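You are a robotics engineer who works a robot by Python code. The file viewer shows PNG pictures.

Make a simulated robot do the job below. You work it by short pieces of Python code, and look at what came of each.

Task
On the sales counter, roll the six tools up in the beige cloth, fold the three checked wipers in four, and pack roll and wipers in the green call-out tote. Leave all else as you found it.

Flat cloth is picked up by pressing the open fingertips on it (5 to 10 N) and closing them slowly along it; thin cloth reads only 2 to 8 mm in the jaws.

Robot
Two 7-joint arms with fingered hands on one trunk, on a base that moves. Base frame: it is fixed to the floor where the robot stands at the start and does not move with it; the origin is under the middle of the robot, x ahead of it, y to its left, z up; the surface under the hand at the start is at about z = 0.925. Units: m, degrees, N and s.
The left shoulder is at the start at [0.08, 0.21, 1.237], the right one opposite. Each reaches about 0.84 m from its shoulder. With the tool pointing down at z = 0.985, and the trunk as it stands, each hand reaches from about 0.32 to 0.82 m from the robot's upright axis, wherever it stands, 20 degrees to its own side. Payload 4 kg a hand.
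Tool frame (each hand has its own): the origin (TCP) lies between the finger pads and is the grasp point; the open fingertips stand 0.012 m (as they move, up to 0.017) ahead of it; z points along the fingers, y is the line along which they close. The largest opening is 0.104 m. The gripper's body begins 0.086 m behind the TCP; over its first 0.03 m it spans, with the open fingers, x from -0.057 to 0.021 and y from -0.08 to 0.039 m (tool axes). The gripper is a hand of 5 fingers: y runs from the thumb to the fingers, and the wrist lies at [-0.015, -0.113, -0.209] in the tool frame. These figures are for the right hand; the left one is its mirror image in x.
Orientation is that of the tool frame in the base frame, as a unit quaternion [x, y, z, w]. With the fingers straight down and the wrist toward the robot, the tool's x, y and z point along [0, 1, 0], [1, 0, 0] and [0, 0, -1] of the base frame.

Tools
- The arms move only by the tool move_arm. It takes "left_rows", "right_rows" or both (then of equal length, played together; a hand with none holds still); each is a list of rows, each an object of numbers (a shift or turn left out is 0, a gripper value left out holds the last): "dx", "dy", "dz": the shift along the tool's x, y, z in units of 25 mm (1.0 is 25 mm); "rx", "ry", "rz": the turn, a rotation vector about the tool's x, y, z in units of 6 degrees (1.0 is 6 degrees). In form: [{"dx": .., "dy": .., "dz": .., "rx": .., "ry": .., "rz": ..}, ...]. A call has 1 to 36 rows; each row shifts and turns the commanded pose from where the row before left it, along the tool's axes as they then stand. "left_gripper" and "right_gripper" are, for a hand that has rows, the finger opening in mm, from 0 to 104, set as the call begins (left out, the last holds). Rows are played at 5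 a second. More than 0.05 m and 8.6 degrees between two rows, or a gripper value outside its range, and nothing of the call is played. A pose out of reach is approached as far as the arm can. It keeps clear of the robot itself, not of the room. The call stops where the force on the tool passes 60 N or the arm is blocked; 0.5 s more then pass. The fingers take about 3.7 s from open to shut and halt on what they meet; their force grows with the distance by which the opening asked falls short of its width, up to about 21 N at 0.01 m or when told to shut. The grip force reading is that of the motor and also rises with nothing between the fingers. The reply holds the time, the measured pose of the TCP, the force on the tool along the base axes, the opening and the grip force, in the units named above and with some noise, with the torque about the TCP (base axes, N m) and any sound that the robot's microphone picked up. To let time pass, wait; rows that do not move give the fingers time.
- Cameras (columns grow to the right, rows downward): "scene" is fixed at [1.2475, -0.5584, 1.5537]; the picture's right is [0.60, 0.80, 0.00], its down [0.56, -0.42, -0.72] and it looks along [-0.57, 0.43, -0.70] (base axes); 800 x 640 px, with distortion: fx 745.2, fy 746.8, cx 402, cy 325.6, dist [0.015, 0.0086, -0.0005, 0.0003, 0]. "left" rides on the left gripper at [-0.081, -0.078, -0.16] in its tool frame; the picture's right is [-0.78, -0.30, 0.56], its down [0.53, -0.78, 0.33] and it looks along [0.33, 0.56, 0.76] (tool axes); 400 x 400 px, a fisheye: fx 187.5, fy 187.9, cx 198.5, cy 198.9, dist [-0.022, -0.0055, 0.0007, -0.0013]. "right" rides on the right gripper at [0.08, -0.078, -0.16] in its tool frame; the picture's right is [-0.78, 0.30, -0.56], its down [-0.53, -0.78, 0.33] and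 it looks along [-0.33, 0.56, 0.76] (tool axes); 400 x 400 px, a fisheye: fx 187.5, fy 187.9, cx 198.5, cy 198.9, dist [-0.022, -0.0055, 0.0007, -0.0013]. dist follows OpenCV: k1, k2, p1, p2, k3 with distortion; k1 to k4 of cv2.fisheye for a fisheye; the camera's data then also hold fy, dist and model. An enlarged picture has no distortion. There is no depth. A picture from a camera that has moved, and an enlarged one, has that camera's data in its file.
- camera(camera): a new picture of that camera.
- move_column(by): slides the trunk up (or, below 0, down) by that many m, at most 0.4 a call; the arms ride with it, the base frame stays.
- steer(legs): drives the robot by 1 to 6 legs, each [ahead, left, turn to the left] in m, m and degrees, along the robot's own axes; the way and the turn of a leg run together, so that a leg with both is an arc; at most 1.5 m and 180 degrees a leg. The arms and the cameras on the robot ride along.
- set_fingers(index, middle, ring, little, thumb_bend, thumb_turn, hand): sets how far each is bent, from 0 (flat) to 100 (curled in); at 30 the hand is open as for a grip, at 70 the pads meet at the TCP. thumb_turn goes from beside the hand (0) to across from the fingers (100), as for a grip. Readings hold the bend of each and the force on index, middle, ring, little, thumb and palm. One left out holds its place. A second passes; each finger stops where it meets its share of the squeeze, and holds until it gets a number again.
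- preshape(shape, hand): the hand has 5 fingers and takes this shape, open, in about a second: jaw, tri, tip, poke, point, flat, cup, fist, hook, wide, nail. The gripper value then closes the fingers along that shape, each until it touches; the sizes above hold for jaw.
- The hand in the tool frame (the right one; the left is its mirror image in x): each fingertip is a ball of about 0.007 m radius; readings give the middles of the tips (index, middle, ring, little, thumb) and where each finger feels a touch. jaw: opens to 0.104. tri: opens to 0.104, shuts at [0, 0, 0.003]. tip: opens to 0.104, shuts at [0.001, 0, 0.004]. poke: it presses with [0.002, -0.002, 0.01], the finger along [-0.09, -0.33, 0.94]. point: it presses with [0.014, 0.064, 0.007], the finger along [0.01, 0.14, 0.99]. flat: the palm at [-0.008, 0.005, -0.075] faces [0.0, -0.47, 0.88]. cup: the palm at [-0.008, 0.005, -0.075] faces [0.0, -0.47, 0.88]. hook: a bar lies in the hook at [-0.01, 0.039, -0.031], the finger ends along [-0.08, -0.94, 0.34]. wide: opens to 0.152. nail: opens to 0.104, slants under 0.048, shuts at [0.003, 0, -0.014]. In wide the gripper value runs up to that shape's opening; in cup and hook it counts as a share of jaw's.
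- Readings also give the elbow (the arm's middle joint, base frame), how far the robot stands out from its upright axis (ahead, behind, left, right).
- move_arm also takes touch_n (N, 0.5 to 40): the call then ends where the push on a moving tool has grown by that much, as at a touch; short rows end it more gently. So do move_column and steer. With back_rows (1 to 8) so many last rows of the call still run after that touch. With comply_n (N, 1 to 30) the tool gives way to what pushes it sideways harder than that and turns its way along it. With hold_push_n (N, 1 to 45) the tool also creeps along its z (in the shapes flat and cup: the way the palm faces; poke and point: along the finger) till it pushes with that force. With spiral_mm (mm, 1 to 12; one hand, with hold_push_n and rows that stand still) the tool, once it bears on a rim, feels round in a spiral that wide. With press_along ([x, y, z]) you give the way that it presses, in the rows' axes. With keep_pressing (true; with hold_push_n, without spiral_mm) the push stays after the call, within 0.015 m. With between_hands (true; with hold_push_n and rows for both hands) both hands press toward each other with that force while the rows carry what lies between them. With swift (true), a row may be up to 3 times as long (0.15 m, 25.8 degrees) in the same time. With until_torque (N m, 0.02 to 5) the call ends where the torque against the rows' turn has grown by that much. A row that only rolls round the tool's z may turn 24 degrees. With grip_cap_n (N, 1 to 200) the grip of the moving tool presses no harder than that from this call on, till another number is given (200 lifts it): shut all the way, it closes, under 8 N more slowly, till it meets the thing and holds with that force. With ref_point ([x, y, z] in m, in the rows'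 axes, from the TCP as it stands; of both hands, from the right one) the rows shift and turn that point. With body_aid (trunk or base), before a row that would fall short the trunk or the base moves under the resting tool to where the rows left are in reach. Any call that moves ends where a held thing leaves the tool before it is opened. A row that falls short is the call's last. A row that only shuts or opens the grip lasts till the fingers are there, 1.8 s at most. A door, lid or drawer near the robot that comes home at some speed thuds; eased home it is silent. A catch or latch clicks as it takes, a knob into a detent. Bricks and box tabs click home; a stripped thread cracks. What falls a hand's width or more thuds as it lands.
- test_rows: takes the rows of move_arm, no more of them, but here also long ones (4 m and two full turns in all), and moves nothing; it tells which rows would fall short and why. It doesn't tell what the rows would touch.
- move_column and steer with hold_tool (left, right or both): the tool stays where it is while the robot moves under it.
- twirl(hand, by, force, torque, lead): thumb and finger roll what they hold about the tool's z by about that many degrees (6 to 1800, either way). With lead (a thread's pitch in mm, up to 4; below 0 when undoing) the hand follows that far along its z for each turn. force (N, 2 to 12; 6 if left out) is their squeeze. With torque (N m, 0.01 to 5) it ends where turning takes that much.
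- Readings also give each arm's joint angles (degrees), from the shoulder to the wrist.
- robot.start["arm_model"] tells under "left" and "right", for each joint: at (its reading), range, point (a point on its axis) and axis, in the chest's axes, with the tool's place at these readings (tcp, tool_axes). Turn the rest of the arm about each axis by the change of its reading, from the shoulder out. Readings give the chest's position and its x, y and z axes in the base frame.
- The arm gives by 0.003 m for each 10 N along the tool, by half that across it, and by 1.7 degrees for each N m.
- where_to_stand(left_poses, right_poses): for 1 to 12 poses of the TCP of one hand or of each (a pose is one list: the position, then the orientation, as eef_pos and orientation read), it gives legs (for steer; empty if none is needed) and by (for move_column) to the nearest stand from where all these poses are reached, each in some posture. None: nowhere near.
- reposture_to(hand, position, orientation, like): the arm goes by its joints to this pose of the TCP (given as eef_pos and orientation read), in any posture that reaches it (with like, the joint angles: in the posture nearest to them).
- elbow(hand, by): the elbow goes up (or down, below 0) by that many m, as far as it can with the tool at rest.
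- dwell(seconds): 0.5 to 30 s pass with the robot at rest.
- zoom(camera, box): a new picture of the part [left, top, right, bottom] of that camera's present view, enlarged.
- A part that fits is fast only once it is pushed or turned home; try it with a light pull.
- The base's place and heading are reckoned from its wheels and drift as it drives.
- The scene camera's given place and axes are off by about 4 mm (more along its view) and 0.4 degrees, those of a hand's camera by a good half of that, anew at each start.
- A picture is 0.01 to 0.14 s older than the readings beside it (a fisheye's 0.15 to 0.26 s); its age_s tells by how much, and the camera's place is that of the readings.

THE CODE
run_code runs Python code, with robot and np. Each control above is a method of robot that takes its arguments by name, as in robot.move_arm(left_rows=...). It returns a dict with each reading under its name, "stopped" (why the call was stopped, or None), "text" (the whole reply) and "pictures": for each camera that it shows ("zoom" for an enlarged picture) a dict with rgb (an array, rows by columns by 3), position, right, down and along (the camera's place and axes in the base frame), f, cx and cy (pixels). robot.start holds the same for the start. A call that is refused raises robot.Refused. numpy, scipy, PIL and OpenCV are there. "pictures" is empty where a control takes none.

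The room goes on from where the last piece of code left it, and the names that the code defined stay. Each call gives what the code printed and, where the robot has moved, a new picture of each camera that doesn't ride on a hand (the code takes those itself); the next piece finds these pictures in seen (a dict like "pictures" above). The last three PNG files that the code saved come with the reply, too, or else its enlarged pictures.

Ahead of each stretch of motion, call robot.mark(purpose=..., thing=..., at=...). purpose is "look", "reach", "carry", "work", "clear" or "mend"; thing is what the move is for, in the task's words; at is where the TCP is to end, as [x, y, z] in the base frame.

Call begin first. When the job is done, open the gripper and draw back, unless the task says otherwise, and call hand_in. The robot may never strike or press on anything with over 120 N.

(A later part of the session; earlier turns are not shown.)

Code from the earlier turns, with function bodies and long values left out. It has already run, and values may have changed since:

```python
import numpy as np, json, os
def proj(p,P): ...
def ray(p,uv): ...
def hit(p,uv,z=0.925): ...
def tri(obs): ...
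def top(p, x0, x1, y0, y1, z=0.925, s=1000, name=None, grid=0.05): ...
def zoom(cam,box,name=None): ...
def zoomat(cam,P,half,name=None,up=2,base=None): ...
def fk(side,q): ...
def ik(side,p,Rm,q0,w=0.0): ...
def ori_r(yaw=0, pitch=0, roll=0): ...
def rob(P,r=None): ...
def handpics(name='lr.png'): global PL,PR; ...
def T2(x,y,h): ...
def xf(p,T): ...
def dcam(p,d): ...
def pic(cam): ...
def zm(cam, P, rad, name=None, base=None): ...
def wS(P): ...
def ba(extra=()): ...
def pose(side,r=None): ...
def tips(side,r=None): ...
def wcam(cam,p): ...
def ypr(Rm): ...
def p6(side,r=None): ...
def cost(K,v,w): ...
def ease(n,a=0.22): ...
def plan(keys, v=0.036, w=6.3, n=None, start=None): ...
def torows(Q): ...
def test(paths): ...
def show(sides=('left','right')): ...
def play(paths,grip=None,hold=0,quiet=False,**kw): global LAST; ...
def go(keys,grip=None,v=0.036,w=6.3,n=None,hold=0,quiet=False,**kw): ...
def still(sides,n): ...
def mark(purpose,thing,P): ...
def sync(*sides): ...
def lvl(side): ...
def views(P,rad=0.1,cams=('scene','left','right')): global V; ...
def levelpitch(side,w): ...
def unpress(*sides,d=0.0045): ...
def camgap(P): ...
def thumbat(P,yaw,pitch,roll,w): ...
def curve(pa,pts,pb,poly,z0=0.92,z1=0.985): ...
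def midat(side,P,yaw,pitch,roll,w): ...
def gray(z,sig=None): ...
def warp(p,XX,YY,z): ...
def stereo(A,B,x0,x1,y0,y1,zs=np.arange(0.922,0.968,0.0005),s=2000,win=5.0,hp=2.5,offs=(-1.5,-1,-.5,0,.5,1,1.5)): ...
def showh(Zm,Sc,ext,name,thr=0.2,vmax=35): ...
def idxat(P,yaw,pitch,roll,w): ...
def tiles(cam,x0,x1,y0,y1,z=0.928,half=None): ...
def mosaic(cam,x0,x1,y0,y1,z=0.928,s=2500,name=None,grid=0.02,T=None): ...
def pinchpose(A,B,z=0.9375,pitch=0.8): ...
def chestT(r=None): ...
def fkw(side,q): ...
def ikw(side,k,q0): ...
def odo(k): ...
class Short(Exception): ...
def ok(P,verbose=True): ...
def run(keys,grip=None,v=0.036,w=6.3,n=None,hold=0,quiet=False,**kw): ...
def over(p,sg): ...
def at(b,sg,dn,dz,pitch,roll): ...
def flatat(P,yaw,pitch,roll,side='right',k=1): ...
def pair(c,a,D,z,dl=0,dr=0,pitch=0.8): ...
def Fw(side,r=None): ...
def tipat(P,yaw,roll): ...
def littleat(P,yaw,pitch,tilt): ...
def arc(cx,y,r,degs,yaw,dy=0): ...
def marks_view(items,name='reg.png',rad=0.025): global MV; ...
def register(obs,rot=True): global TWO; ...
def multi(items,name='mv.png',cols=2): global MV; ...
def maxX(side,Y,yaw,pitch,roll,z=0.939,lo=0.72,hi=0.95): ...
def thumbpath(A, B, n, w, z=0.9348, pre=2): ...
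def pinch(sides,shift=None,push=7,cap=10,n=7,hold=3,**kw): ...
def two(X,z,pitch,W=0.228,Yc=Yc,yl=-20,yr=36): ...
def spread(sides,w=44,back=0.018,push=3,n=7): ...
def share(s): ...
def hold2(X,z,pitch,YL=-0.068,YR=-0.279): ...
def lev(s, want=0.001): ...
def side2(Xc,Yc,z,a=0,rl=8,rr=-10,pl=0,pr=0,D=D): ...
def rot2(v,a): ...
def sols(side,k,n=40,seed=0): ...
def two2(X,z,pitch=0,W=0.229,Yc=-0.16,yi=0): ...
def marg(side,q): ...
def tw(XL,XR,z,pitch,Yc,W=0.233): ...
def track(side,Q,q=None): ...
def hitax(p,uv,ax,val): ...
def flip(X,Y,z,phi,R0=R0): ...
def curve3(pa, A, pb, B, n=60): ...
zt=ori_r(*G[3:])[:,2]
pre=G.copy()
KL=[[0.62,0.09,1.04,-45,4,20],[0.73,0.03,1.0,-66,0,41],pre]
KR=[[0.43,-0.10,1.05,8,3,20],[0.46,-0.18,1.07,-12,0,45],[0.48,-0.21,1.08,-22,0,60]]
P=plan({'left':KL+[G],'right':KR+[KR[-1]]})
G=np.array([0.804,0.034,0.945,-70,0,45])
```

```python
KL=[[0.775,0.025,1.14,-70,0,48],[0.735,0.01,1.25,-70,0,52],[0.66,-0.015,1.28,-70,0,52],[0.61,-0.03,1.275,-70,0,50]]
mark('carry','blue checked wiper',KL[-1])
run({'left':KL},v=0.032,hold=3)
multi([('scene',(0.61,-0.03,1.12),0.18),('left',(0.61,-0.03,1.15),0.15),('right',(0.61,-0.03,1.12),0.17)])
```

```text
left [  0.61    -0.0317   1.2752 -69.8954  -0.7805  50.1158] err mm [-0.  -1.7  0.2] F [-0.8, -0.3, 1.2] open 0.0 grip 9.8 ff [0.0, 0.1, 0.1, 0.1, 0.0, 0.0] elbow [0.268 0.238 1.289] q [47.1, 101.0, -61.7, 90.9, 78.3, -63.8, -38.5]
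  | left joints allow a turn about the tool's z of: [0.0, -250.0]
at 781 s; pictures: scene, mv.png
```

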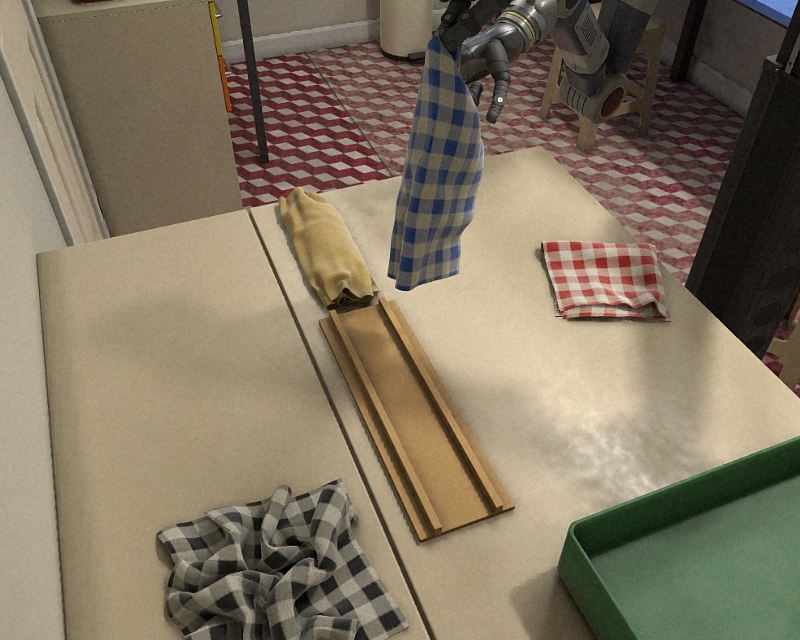

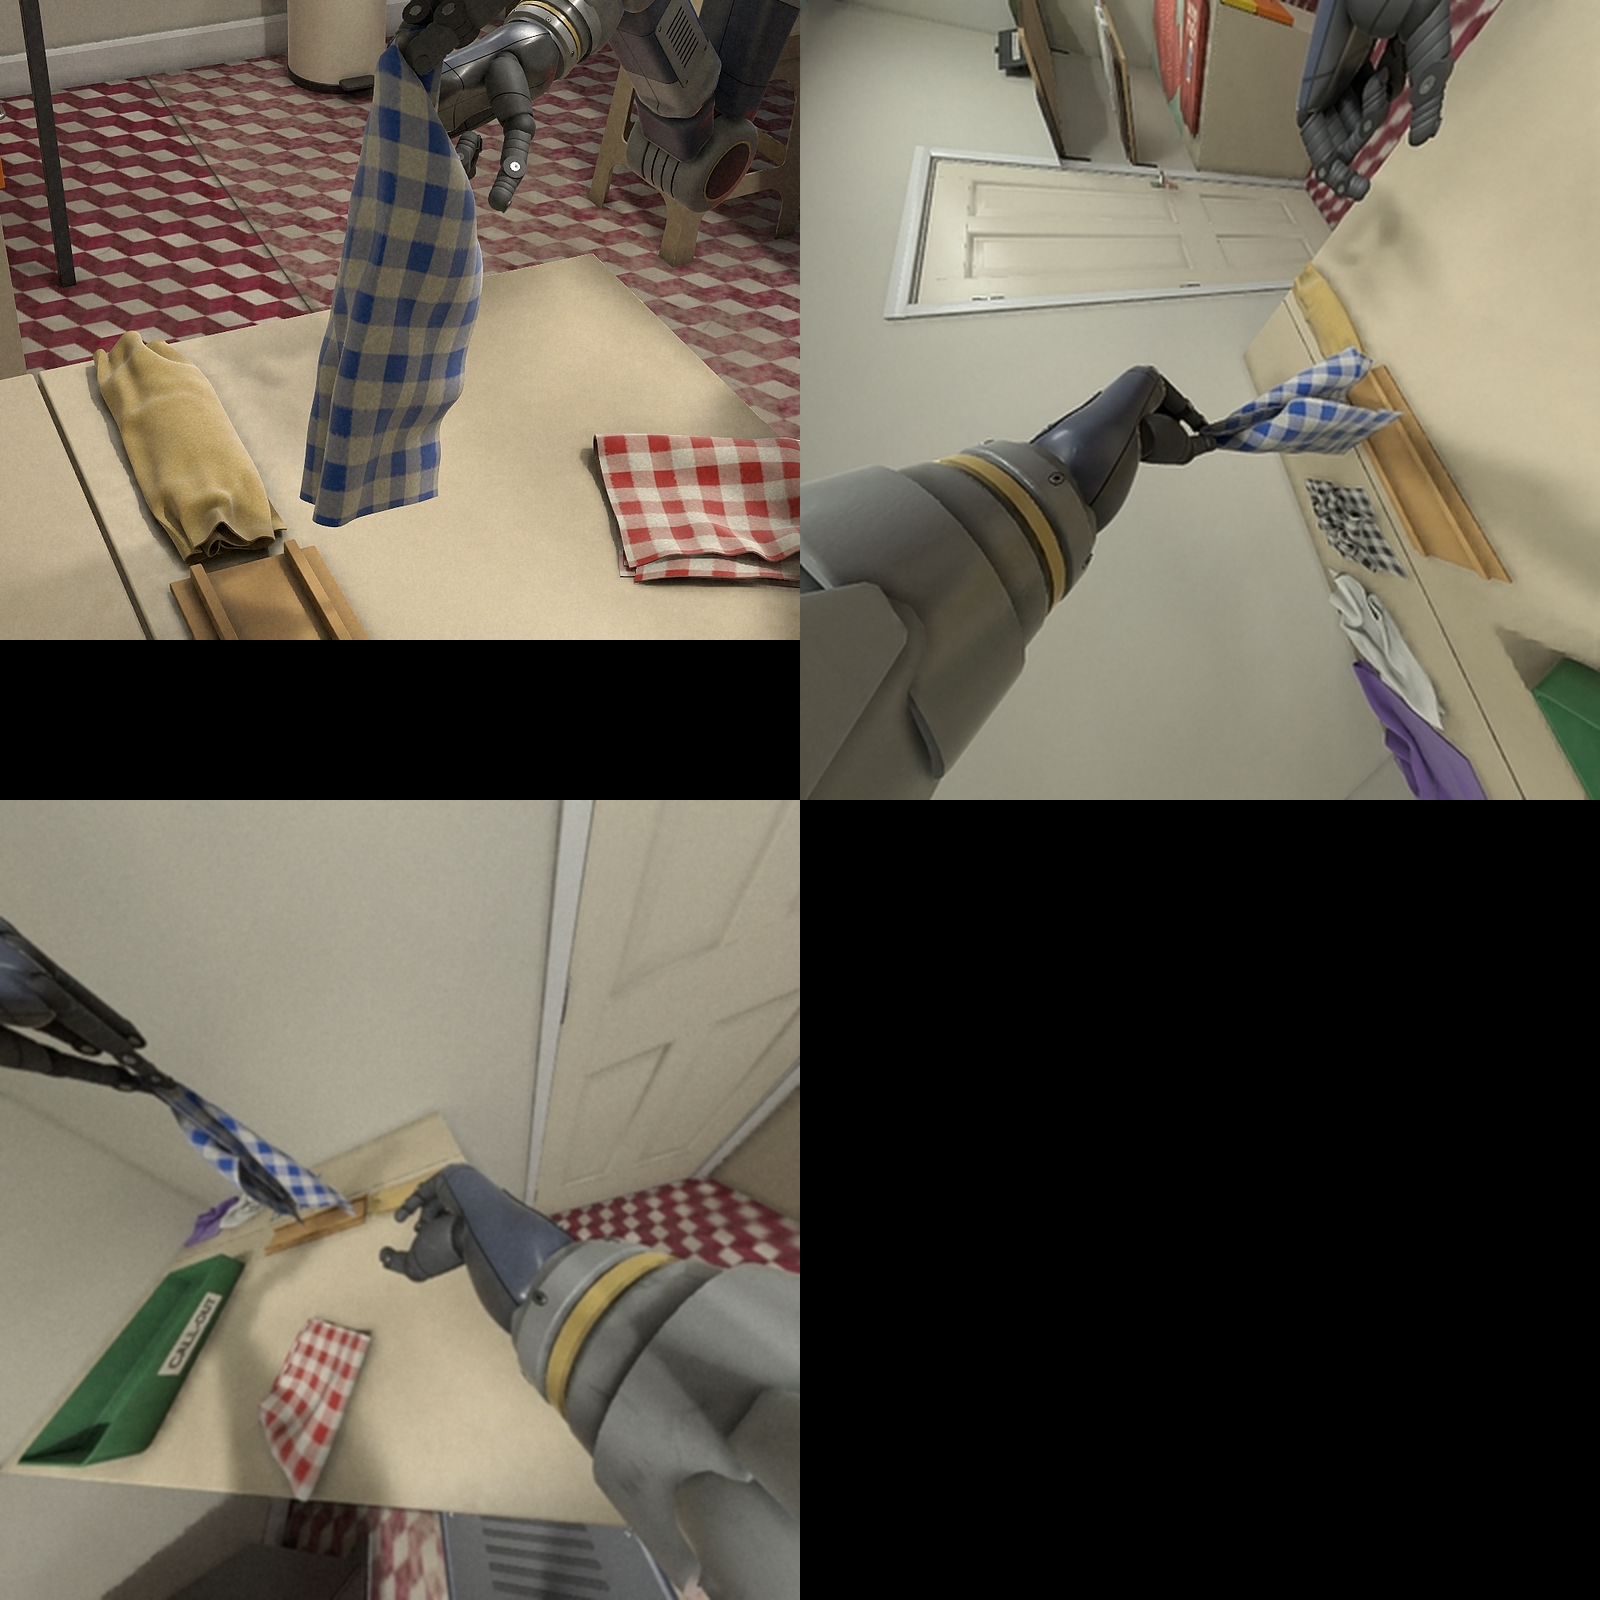

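```python
multi([('scene',(0.59,-0.03,1.14),0.10),('left',(0.60,-0.03,1.12),0.075),('right',(0.60,-0.03,1.17),0.07),('right',(0.61,-0.03,1.05),0.08)])
```

```text
at 784 s; pictures: mv.png
```

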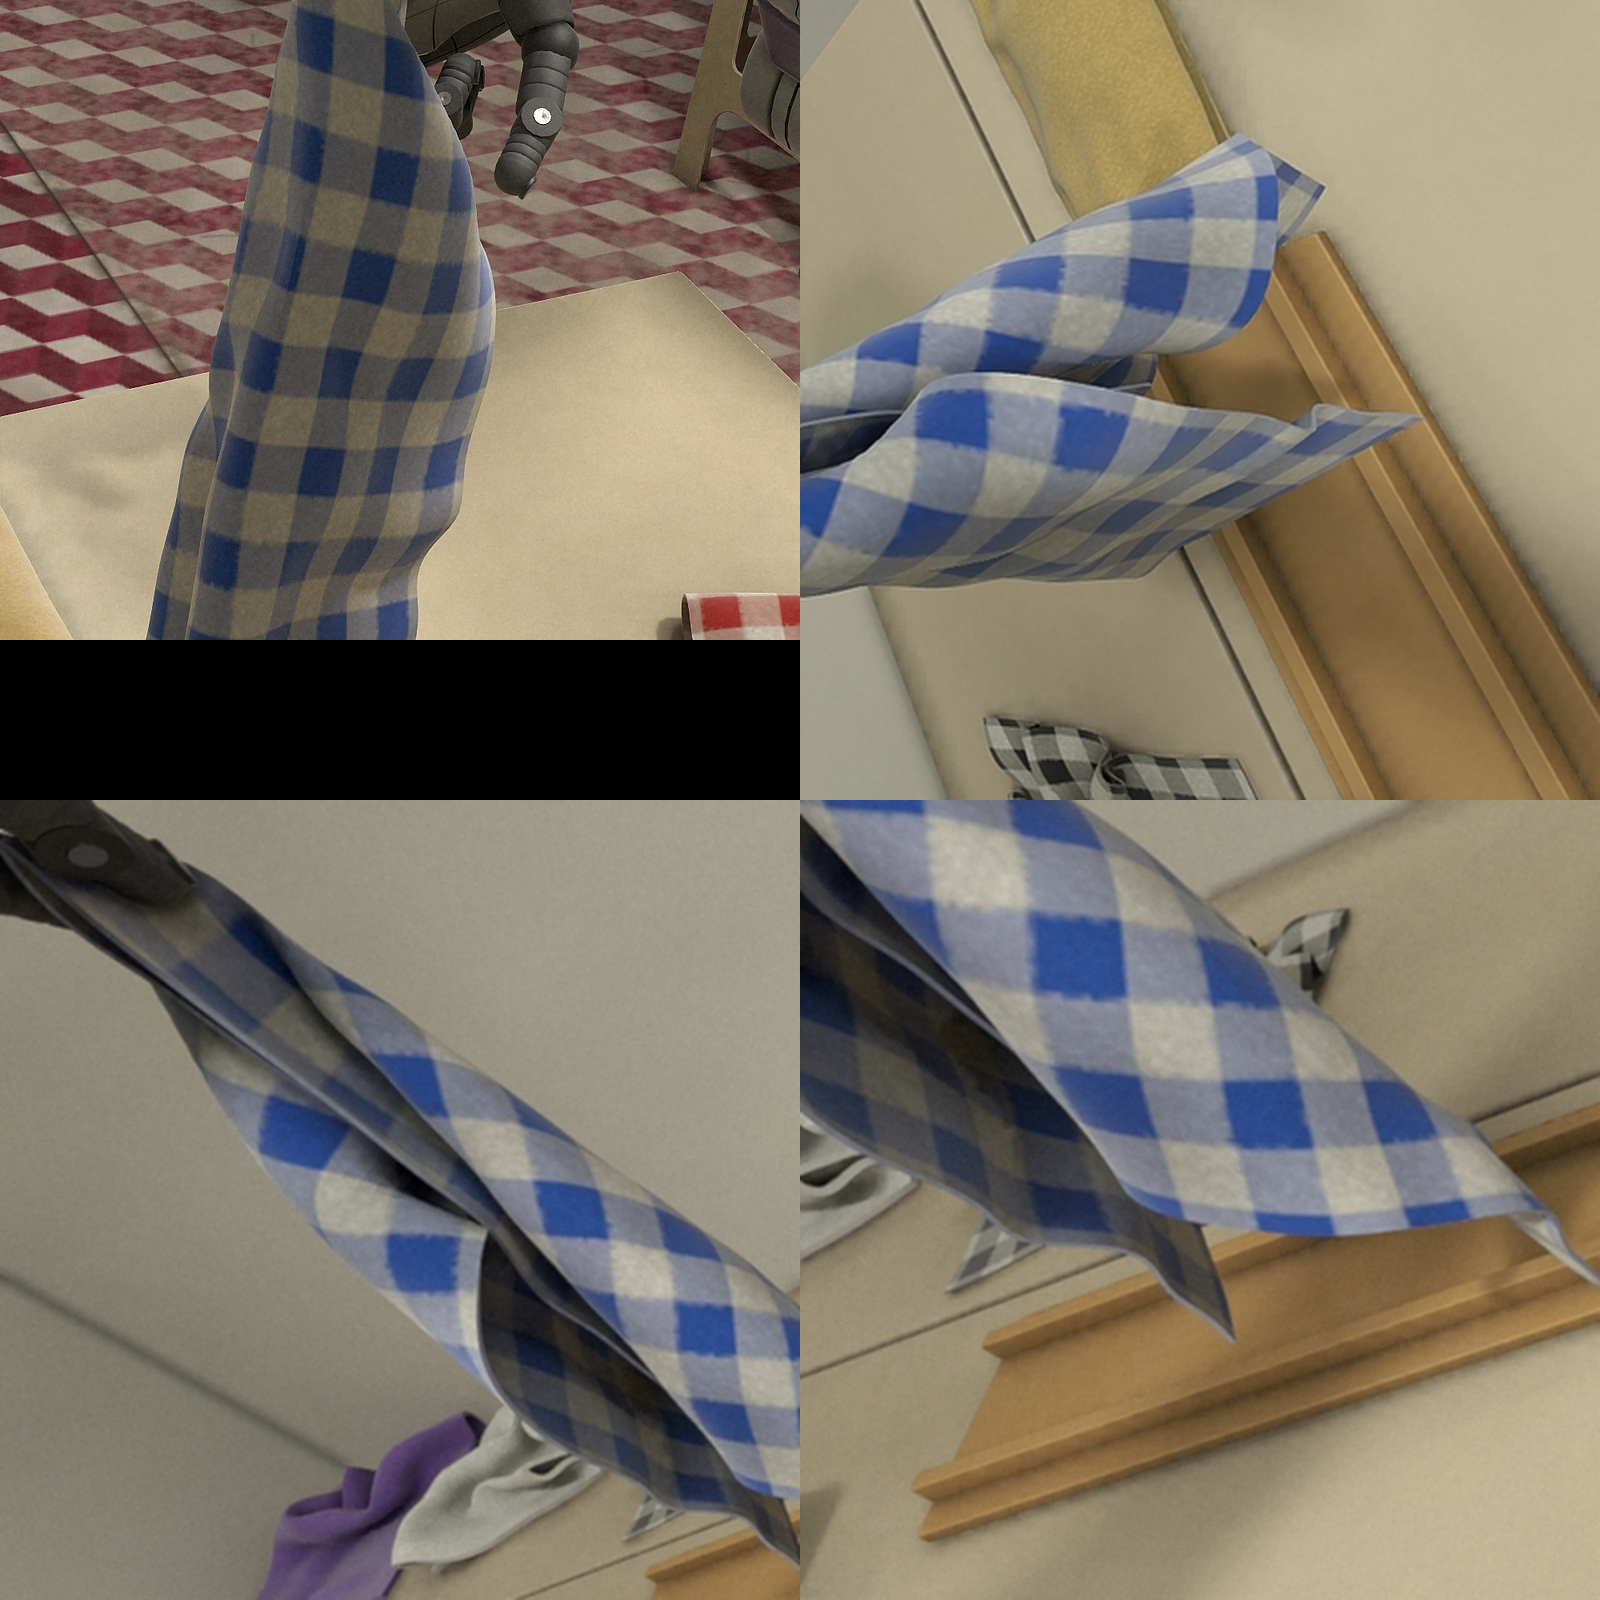

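```python
multi([('scene',(0.60,-0.02,1.03),0.08),('left',(0.60,-0.03,1.02),0.08),('right',(0.59,-0.04,1.01),0.08)])
```

```text
at 784 s; pictures: mv.png
```

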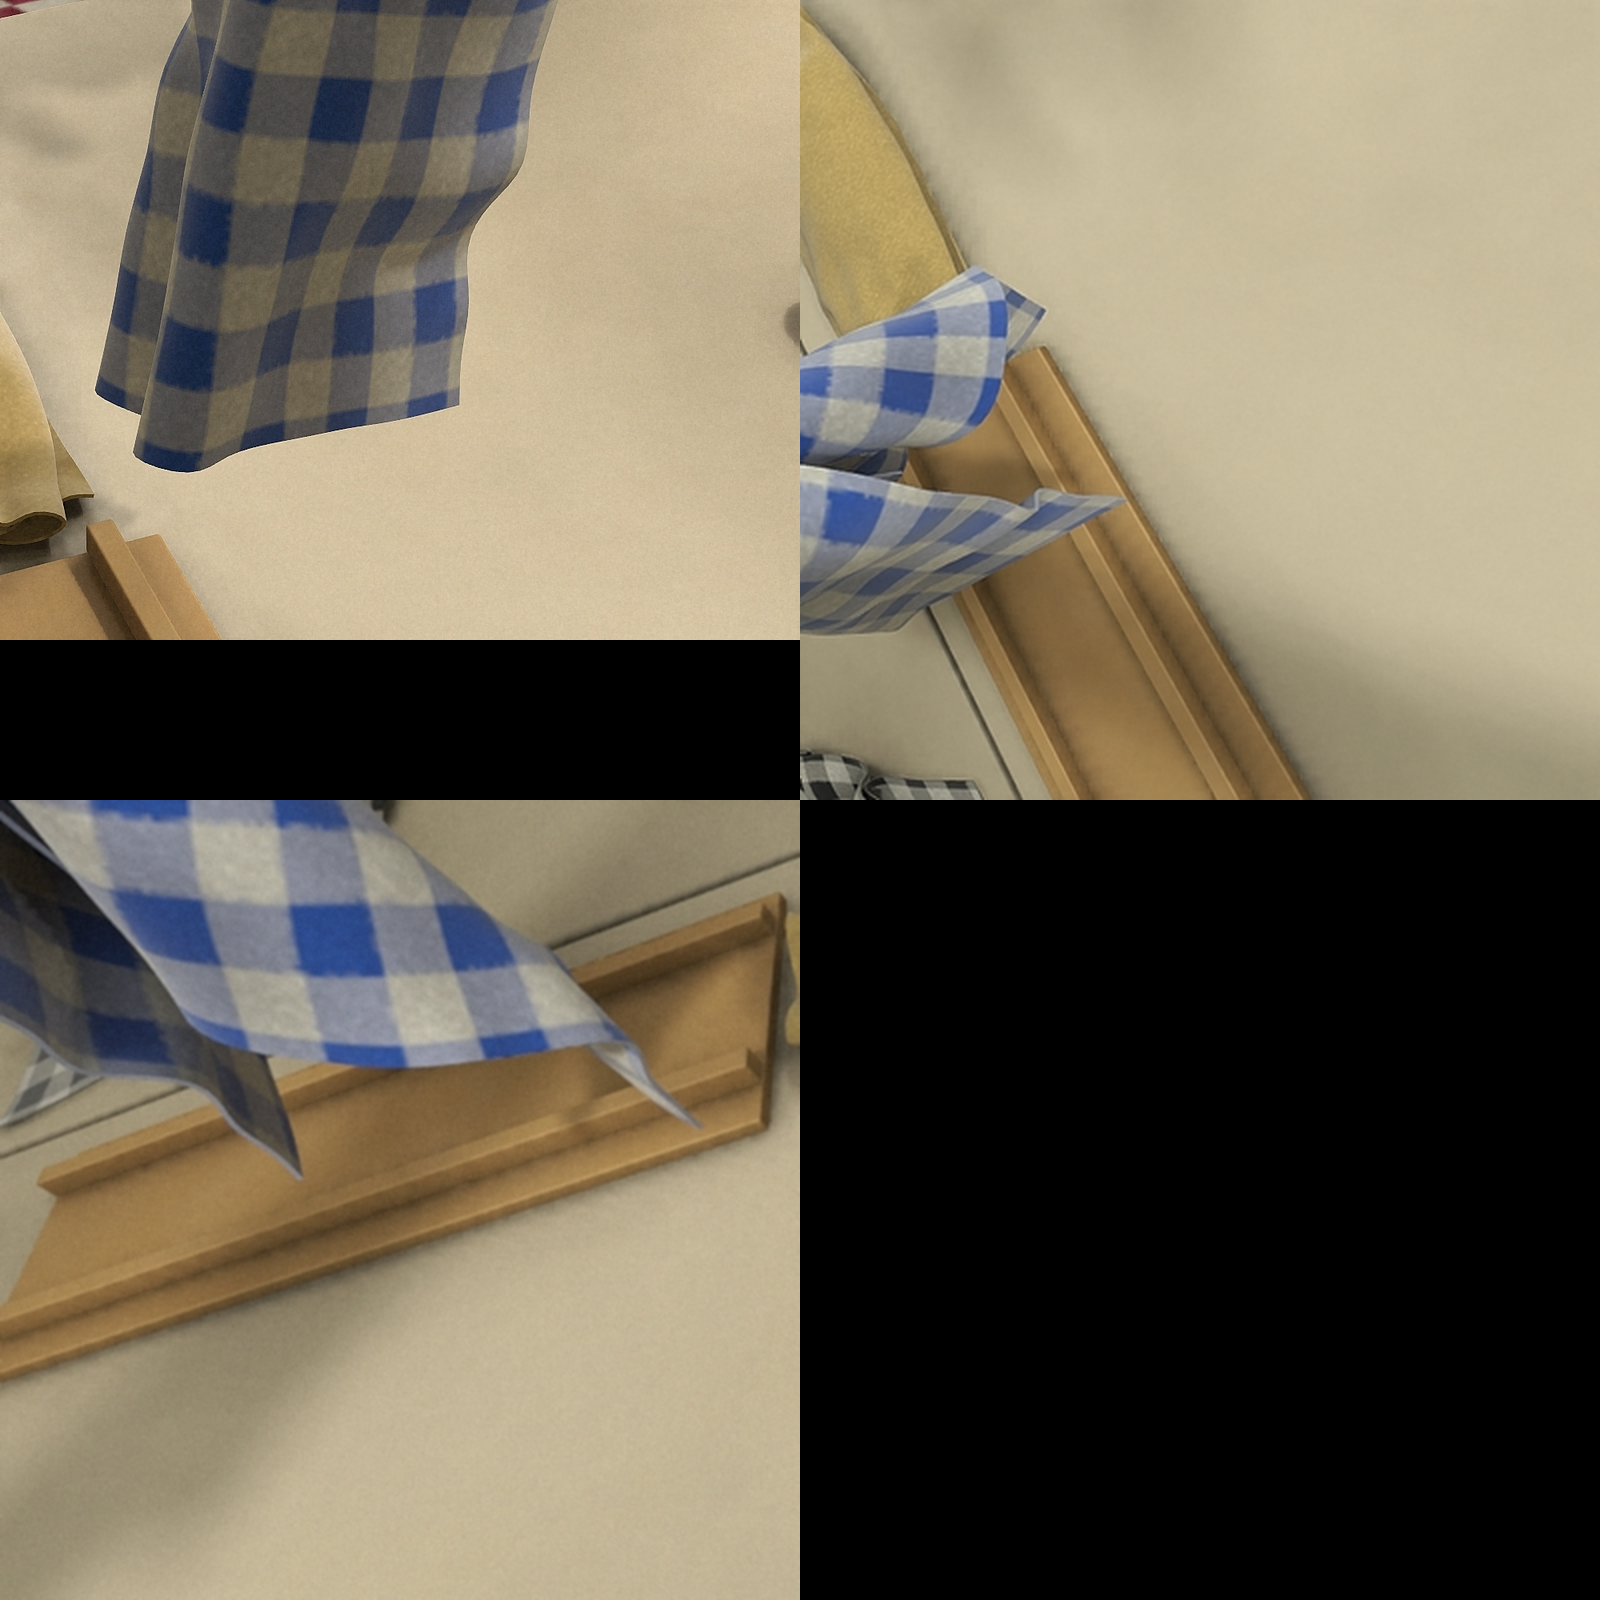

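```python
def T3(*obs):
    # obs: sheet coordinates in the 2x2 picture
    o=[]
    for u,v in obs:
        i=int(u>=800)+2*int(v>=800); o.append((MV[i],(u%800,v%800)))
    X,e=tri(o); return np.round(X,4),np.round(np.array(e)*1000,1)
print('C',T3((459,405),(1127,501),(303,1180)))
print('C side',T3((468,245),(1042,490),(200,1088)))
print('C bottom',T3((205,470),(895,630)))
print('D',T3((1046,311),(702,1129)))
print('D side',T3((977,266),(630,1043)))
print('D side2',T3((975,428),(195,1027)))
curve3(MV[2],[(600,255),(650,298)],MV[1],[(246,311),(205,360)])
print(proj(MV[0],[T3((1046,311),(702,1129))[0]]))
```

```text
C (array([0.594 , 0.0024, 1.0175]), array([0.8, 0.4, 0.7]))
C side (array([ 0.5893, -0.009 ,  1.0586]), array([1.2, 0.7, 0.6]))
C bottom (array([0.6755, 0.0355, 1.049 ]), array([1.3, 1.3]))
D (array([ 0.6146, -0.0788,  0.9684]), array([0.1, 0.1]))
D side (array([ 0.5957, -0.097 ,  1.0232]), array([0.2, 0.2]))
D side2 (array([ 0.5818, -0.0343,  1.0818]), array([1.2, 1.2]))
(600, 255) [([0.623, -0.064, 0.995], [205.0, 360.0])]
(650, 298) [([0.62, -0.07, 0.981], [223.0, 339.0])]
[[253.5722 382.8477]]
at 784 s; pictures: none, as the robot has not moved
```

```python
KL=[[0.58,-0.11,1.285,-30,0,50]]
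KR=[[0.505,-0.175,1.055,-28,-10,86]]
P=plan({'left':KL,'right':KR},v=0.02,w=4); print(ok(P),camgap(P).min()); track('right',P['right'][::4]); track('left',P['left'][::4])
mark('reach','blue checked wiper',[0.556,-0.083,1.053])
run({'left':KL,'right':KR},v=0.02,w=4,hold=4)
multi([('scene',(0.57,-0.10,1.05),0.09),('left',(0.56,-0.10,1.03),0.08),('right',(0.55,-0.09,1.05),0.08)])
```

```text
True 0.182
[  0.48  -0.21   1.08 -22.     0.    60.  ] e 0.0 q [ 18.  14. -38. 124.  12. -68.  71.] elb [ 0.13 -0.44  0.95] wr [ 0.3  -0.34  1.17]
[  0.487  -0.201   1.073 -23.609  -2.682  66.973] e 0.0 q [ 18.   9. -38. 122.  12. -59.  74.] elb [ 0.11 -0.43  0.94] wr [ 0.31 -0.34  1.15]
[  0.496  -0.188   1.064 -25.834  -6.391  76.616] e 0.0 q [ 17.   4. -38. 118.  10. -45.  81.] elb [ 0.08 -0.42  0.94] wr [ 0.31 -0.33  1.11]
[  0.504  -0.176   1.056 -27.836  -9.727  85.289] e 0.0 q [ 16.   0. -39. 113.   5. -33.  91.] elb [ 0.06 -0.42  0.94] wr [ 0.31 -0.31  1.08]
[  0.61   -0.03    1.275 -70.      0.     50.   ] e 0.0 q [ 47. 100. -62.  91.  78. -63. -39.] elb [0.27 0.24 1.29] wr [0.43 0.03 1.42]
[  0.602  -0.051   1.278 -59.272   0.     50.   ] e 0.0 q [ 41. 106. -65.  93.  68. -69. -19.] elb [0.29 0.22 1.31] wr [ 0.41 -0.03  1.42]
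[  0.591  -0.081   1.281 -44.437   0.     50.   ] e 0.0 q [ 30. 113. -72.  91.  60. -82.   2.] elb [0.31 0.17 1.35] wr [ 0.4  -0.11  1.43]
[  0.581  -0.108   1.285 -31.093   0.     50.   ] e 0.0 q [ 17. 116. -79.  83.  56. -94.  14.] elb [0.33 0.11 1.37] wr [ 0.41 -0.18  1.43]
left [  0.5805  -0.1123   1.2844 -29.9424  -0.6868  50.5127] err mm [ 0.5 -2.3 -0.6] F [-1.4, -0.3, 1.7] open 0.0 grip 10.0 ff [0.0, 0.0, 0.0, 0.0, 0.1, 0.0] elbow [0.35  0.094 1.34 ] q [13.5, 110.4, -72.6, 82.4, 48.1, -100.7, 10.2]
right [  0.5054  -0.1764   1.0551 -28.206  -10.3634  85.9464] err mm [ 0.4 -1.4  0.1] F [-2.1, -1.0, -0.7] open 0.0286 grip 0.0 ff [0.0, 0.1, 0.0, 0.1, 0.1, 0.0] elbow [ 0.06  -0.419  0.942] q [14.5, 0.0, -38.8, 112.8, 2.7, -32.1, 93.3]
  | left joints allow a turn about the tool's z of: [40.0, -50.0]
  | right joints allow a turn about the tool's z of: [120.0, -10.0]
at 788 s; pictures: scene, mv.png
```

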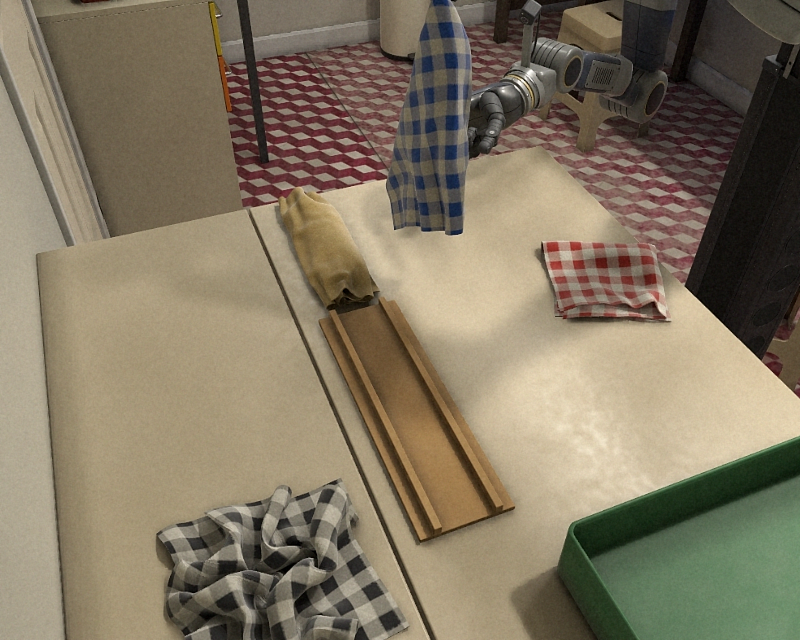

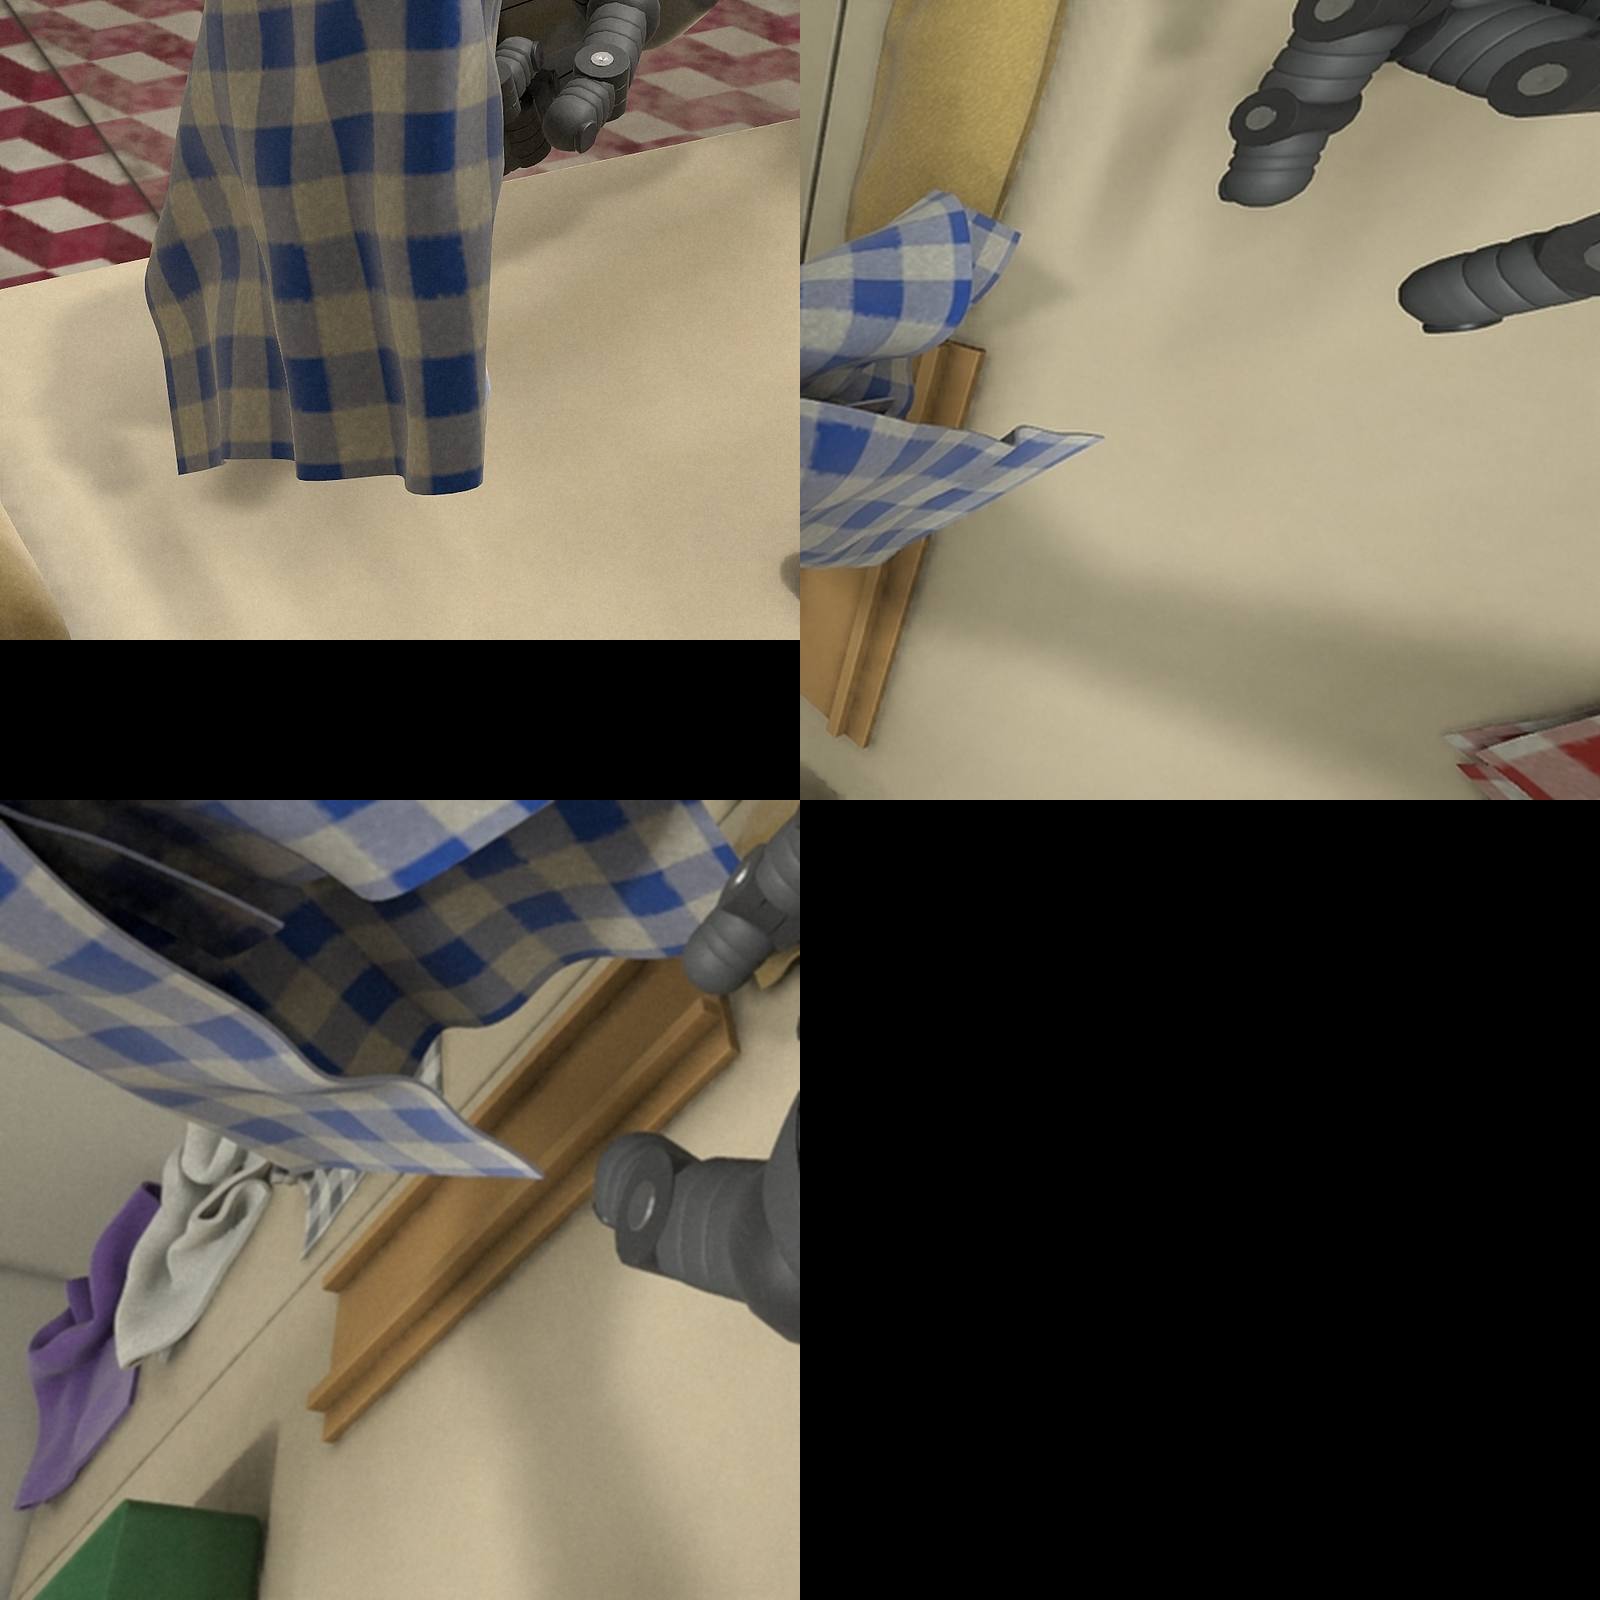

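```python
import time; time.sleep(3.7)
multi([('scene',(0.57,-0.10,1.05),0.09),('left',(0.56,-0.10,1.03),0.08),('right',(0.55,-0.09,1.05),0.08)])
```

```text
at 788 s; pictures: mv.png
```

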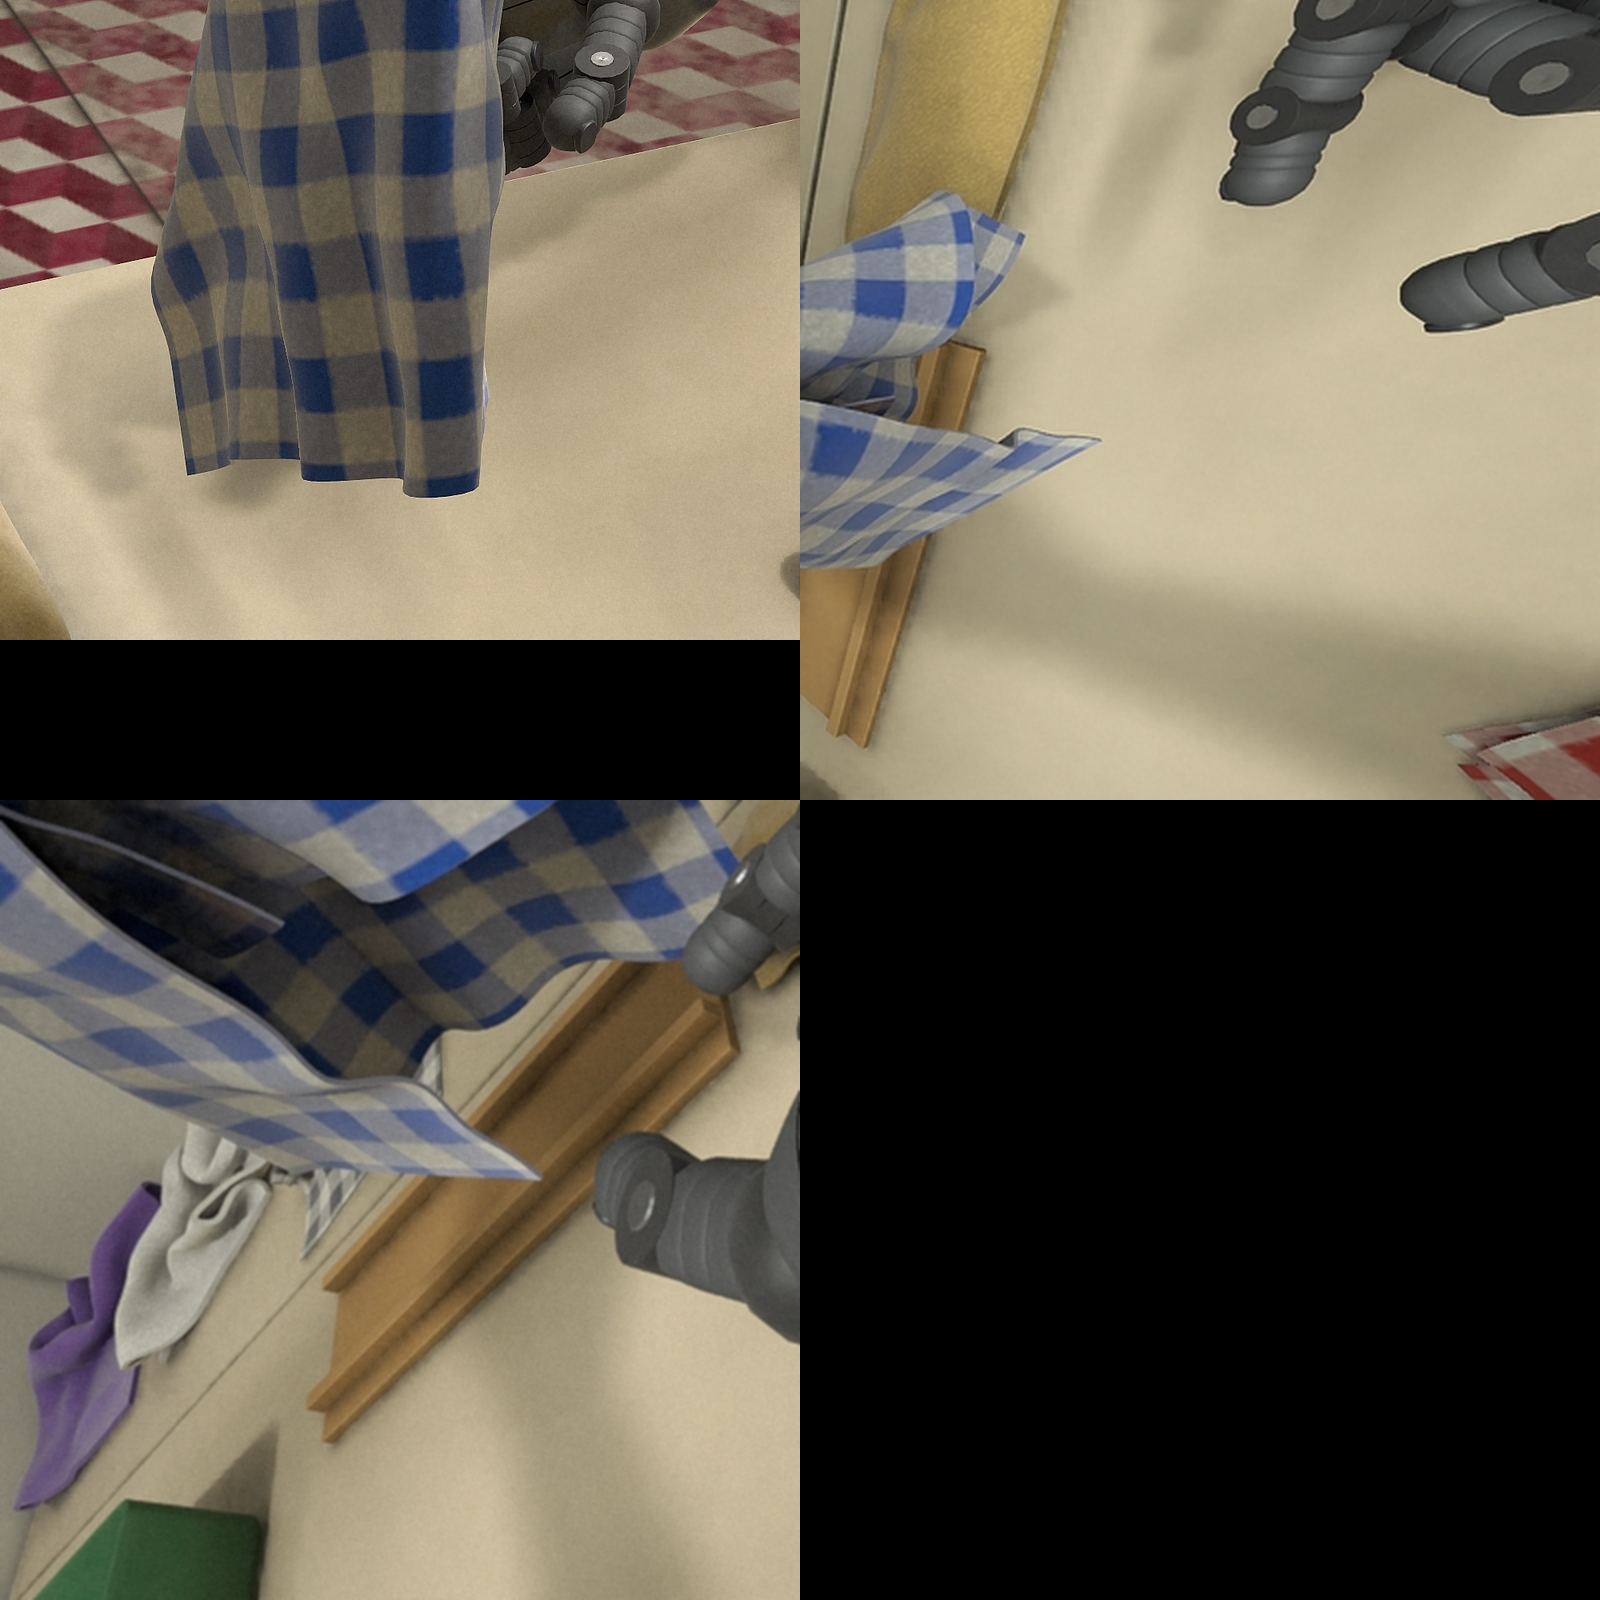

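```python
print('C',T3((1102,439),(543,1179)))
print('side',T3((1022,429),(415,1079)))
print('side2',T3((1000,443),(335,1080)))
print('bottom',T3((880,567),(290,1170),(440,497)))
curve3(MV[2],[(500,377),(450,375),(400,372)],MV[1],[(302,439),(200,495),(80,567)])
print('D curl',T3((955,325),(380,903)))
print(tips('right'))
```

```text
C (array([ 0.5481, -0.088 ,  1.0252]), array([0.1, 0.1]))
side (array([ 0.5505, -0.1027,  1.0689]), array([0.6, 0.6]))
side2 (array([ 0.5447, -0.103 ,  1.087 ]), array([1., 1.]))
bottom (array([ 0.5928, -0.0097,  1.058 ]), array([4.1, 2.4, 5.6]))
(500, 377) [([0.554, -0.077, 1.03], [261.0, 462.0])]
(450, 375) [([0.562, -0.063, 1.037], [214.0, 487.0])]
(400, 372) [([0.566, -0.053, 1.047], [179.0, 507.0])]
D curl (array([ 0.5601, -0.1407,  1.0977]), array([2., 2.]))
[[ 0.5261 -0.1825  1.0503]
 [ 0.4788 -0.2178  1.0513]
 [ 0.469  -0.2216  1.0356]
 [ 0.4626 -0.2269  1.0244]
 [ 0.4868 -0.163   1.0584]]
at 788 s; pictures: none, as the robot has not moved
```

```python
G=np.array([0.557,-0.081,1.049,-26,-10,88])
run({'right':[G]},v=0.018,quiet=True)
play(still(['right'],7),grip={'right':0},grip_cap_n=10)
multi([('left',(0.56,-0.09,1.05),0.06),('right',(0.555,-0.08,1.05),0.06)])
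```

```text
right [  0.5573  -0.0827   1.0495 -26.1538 -10.1965  88.0489] err mm [ 0.3 -1.7  0.5] F [-2.4, -2.4, -0.7] open 0.0 grip 10.0 ff [0.0, 0.1, 0.0, 0.0, 0.1, 0.0] elbow [ 0.161 -0.416  0.952] q [-4.2, 18.8, -37.3, 93.1, -21.5, -29.9, 128.8]
  | right joints allow a turn about the tool's z of: [140.0, -20.0]
at 793 s; pictures: scene, mv.png
```

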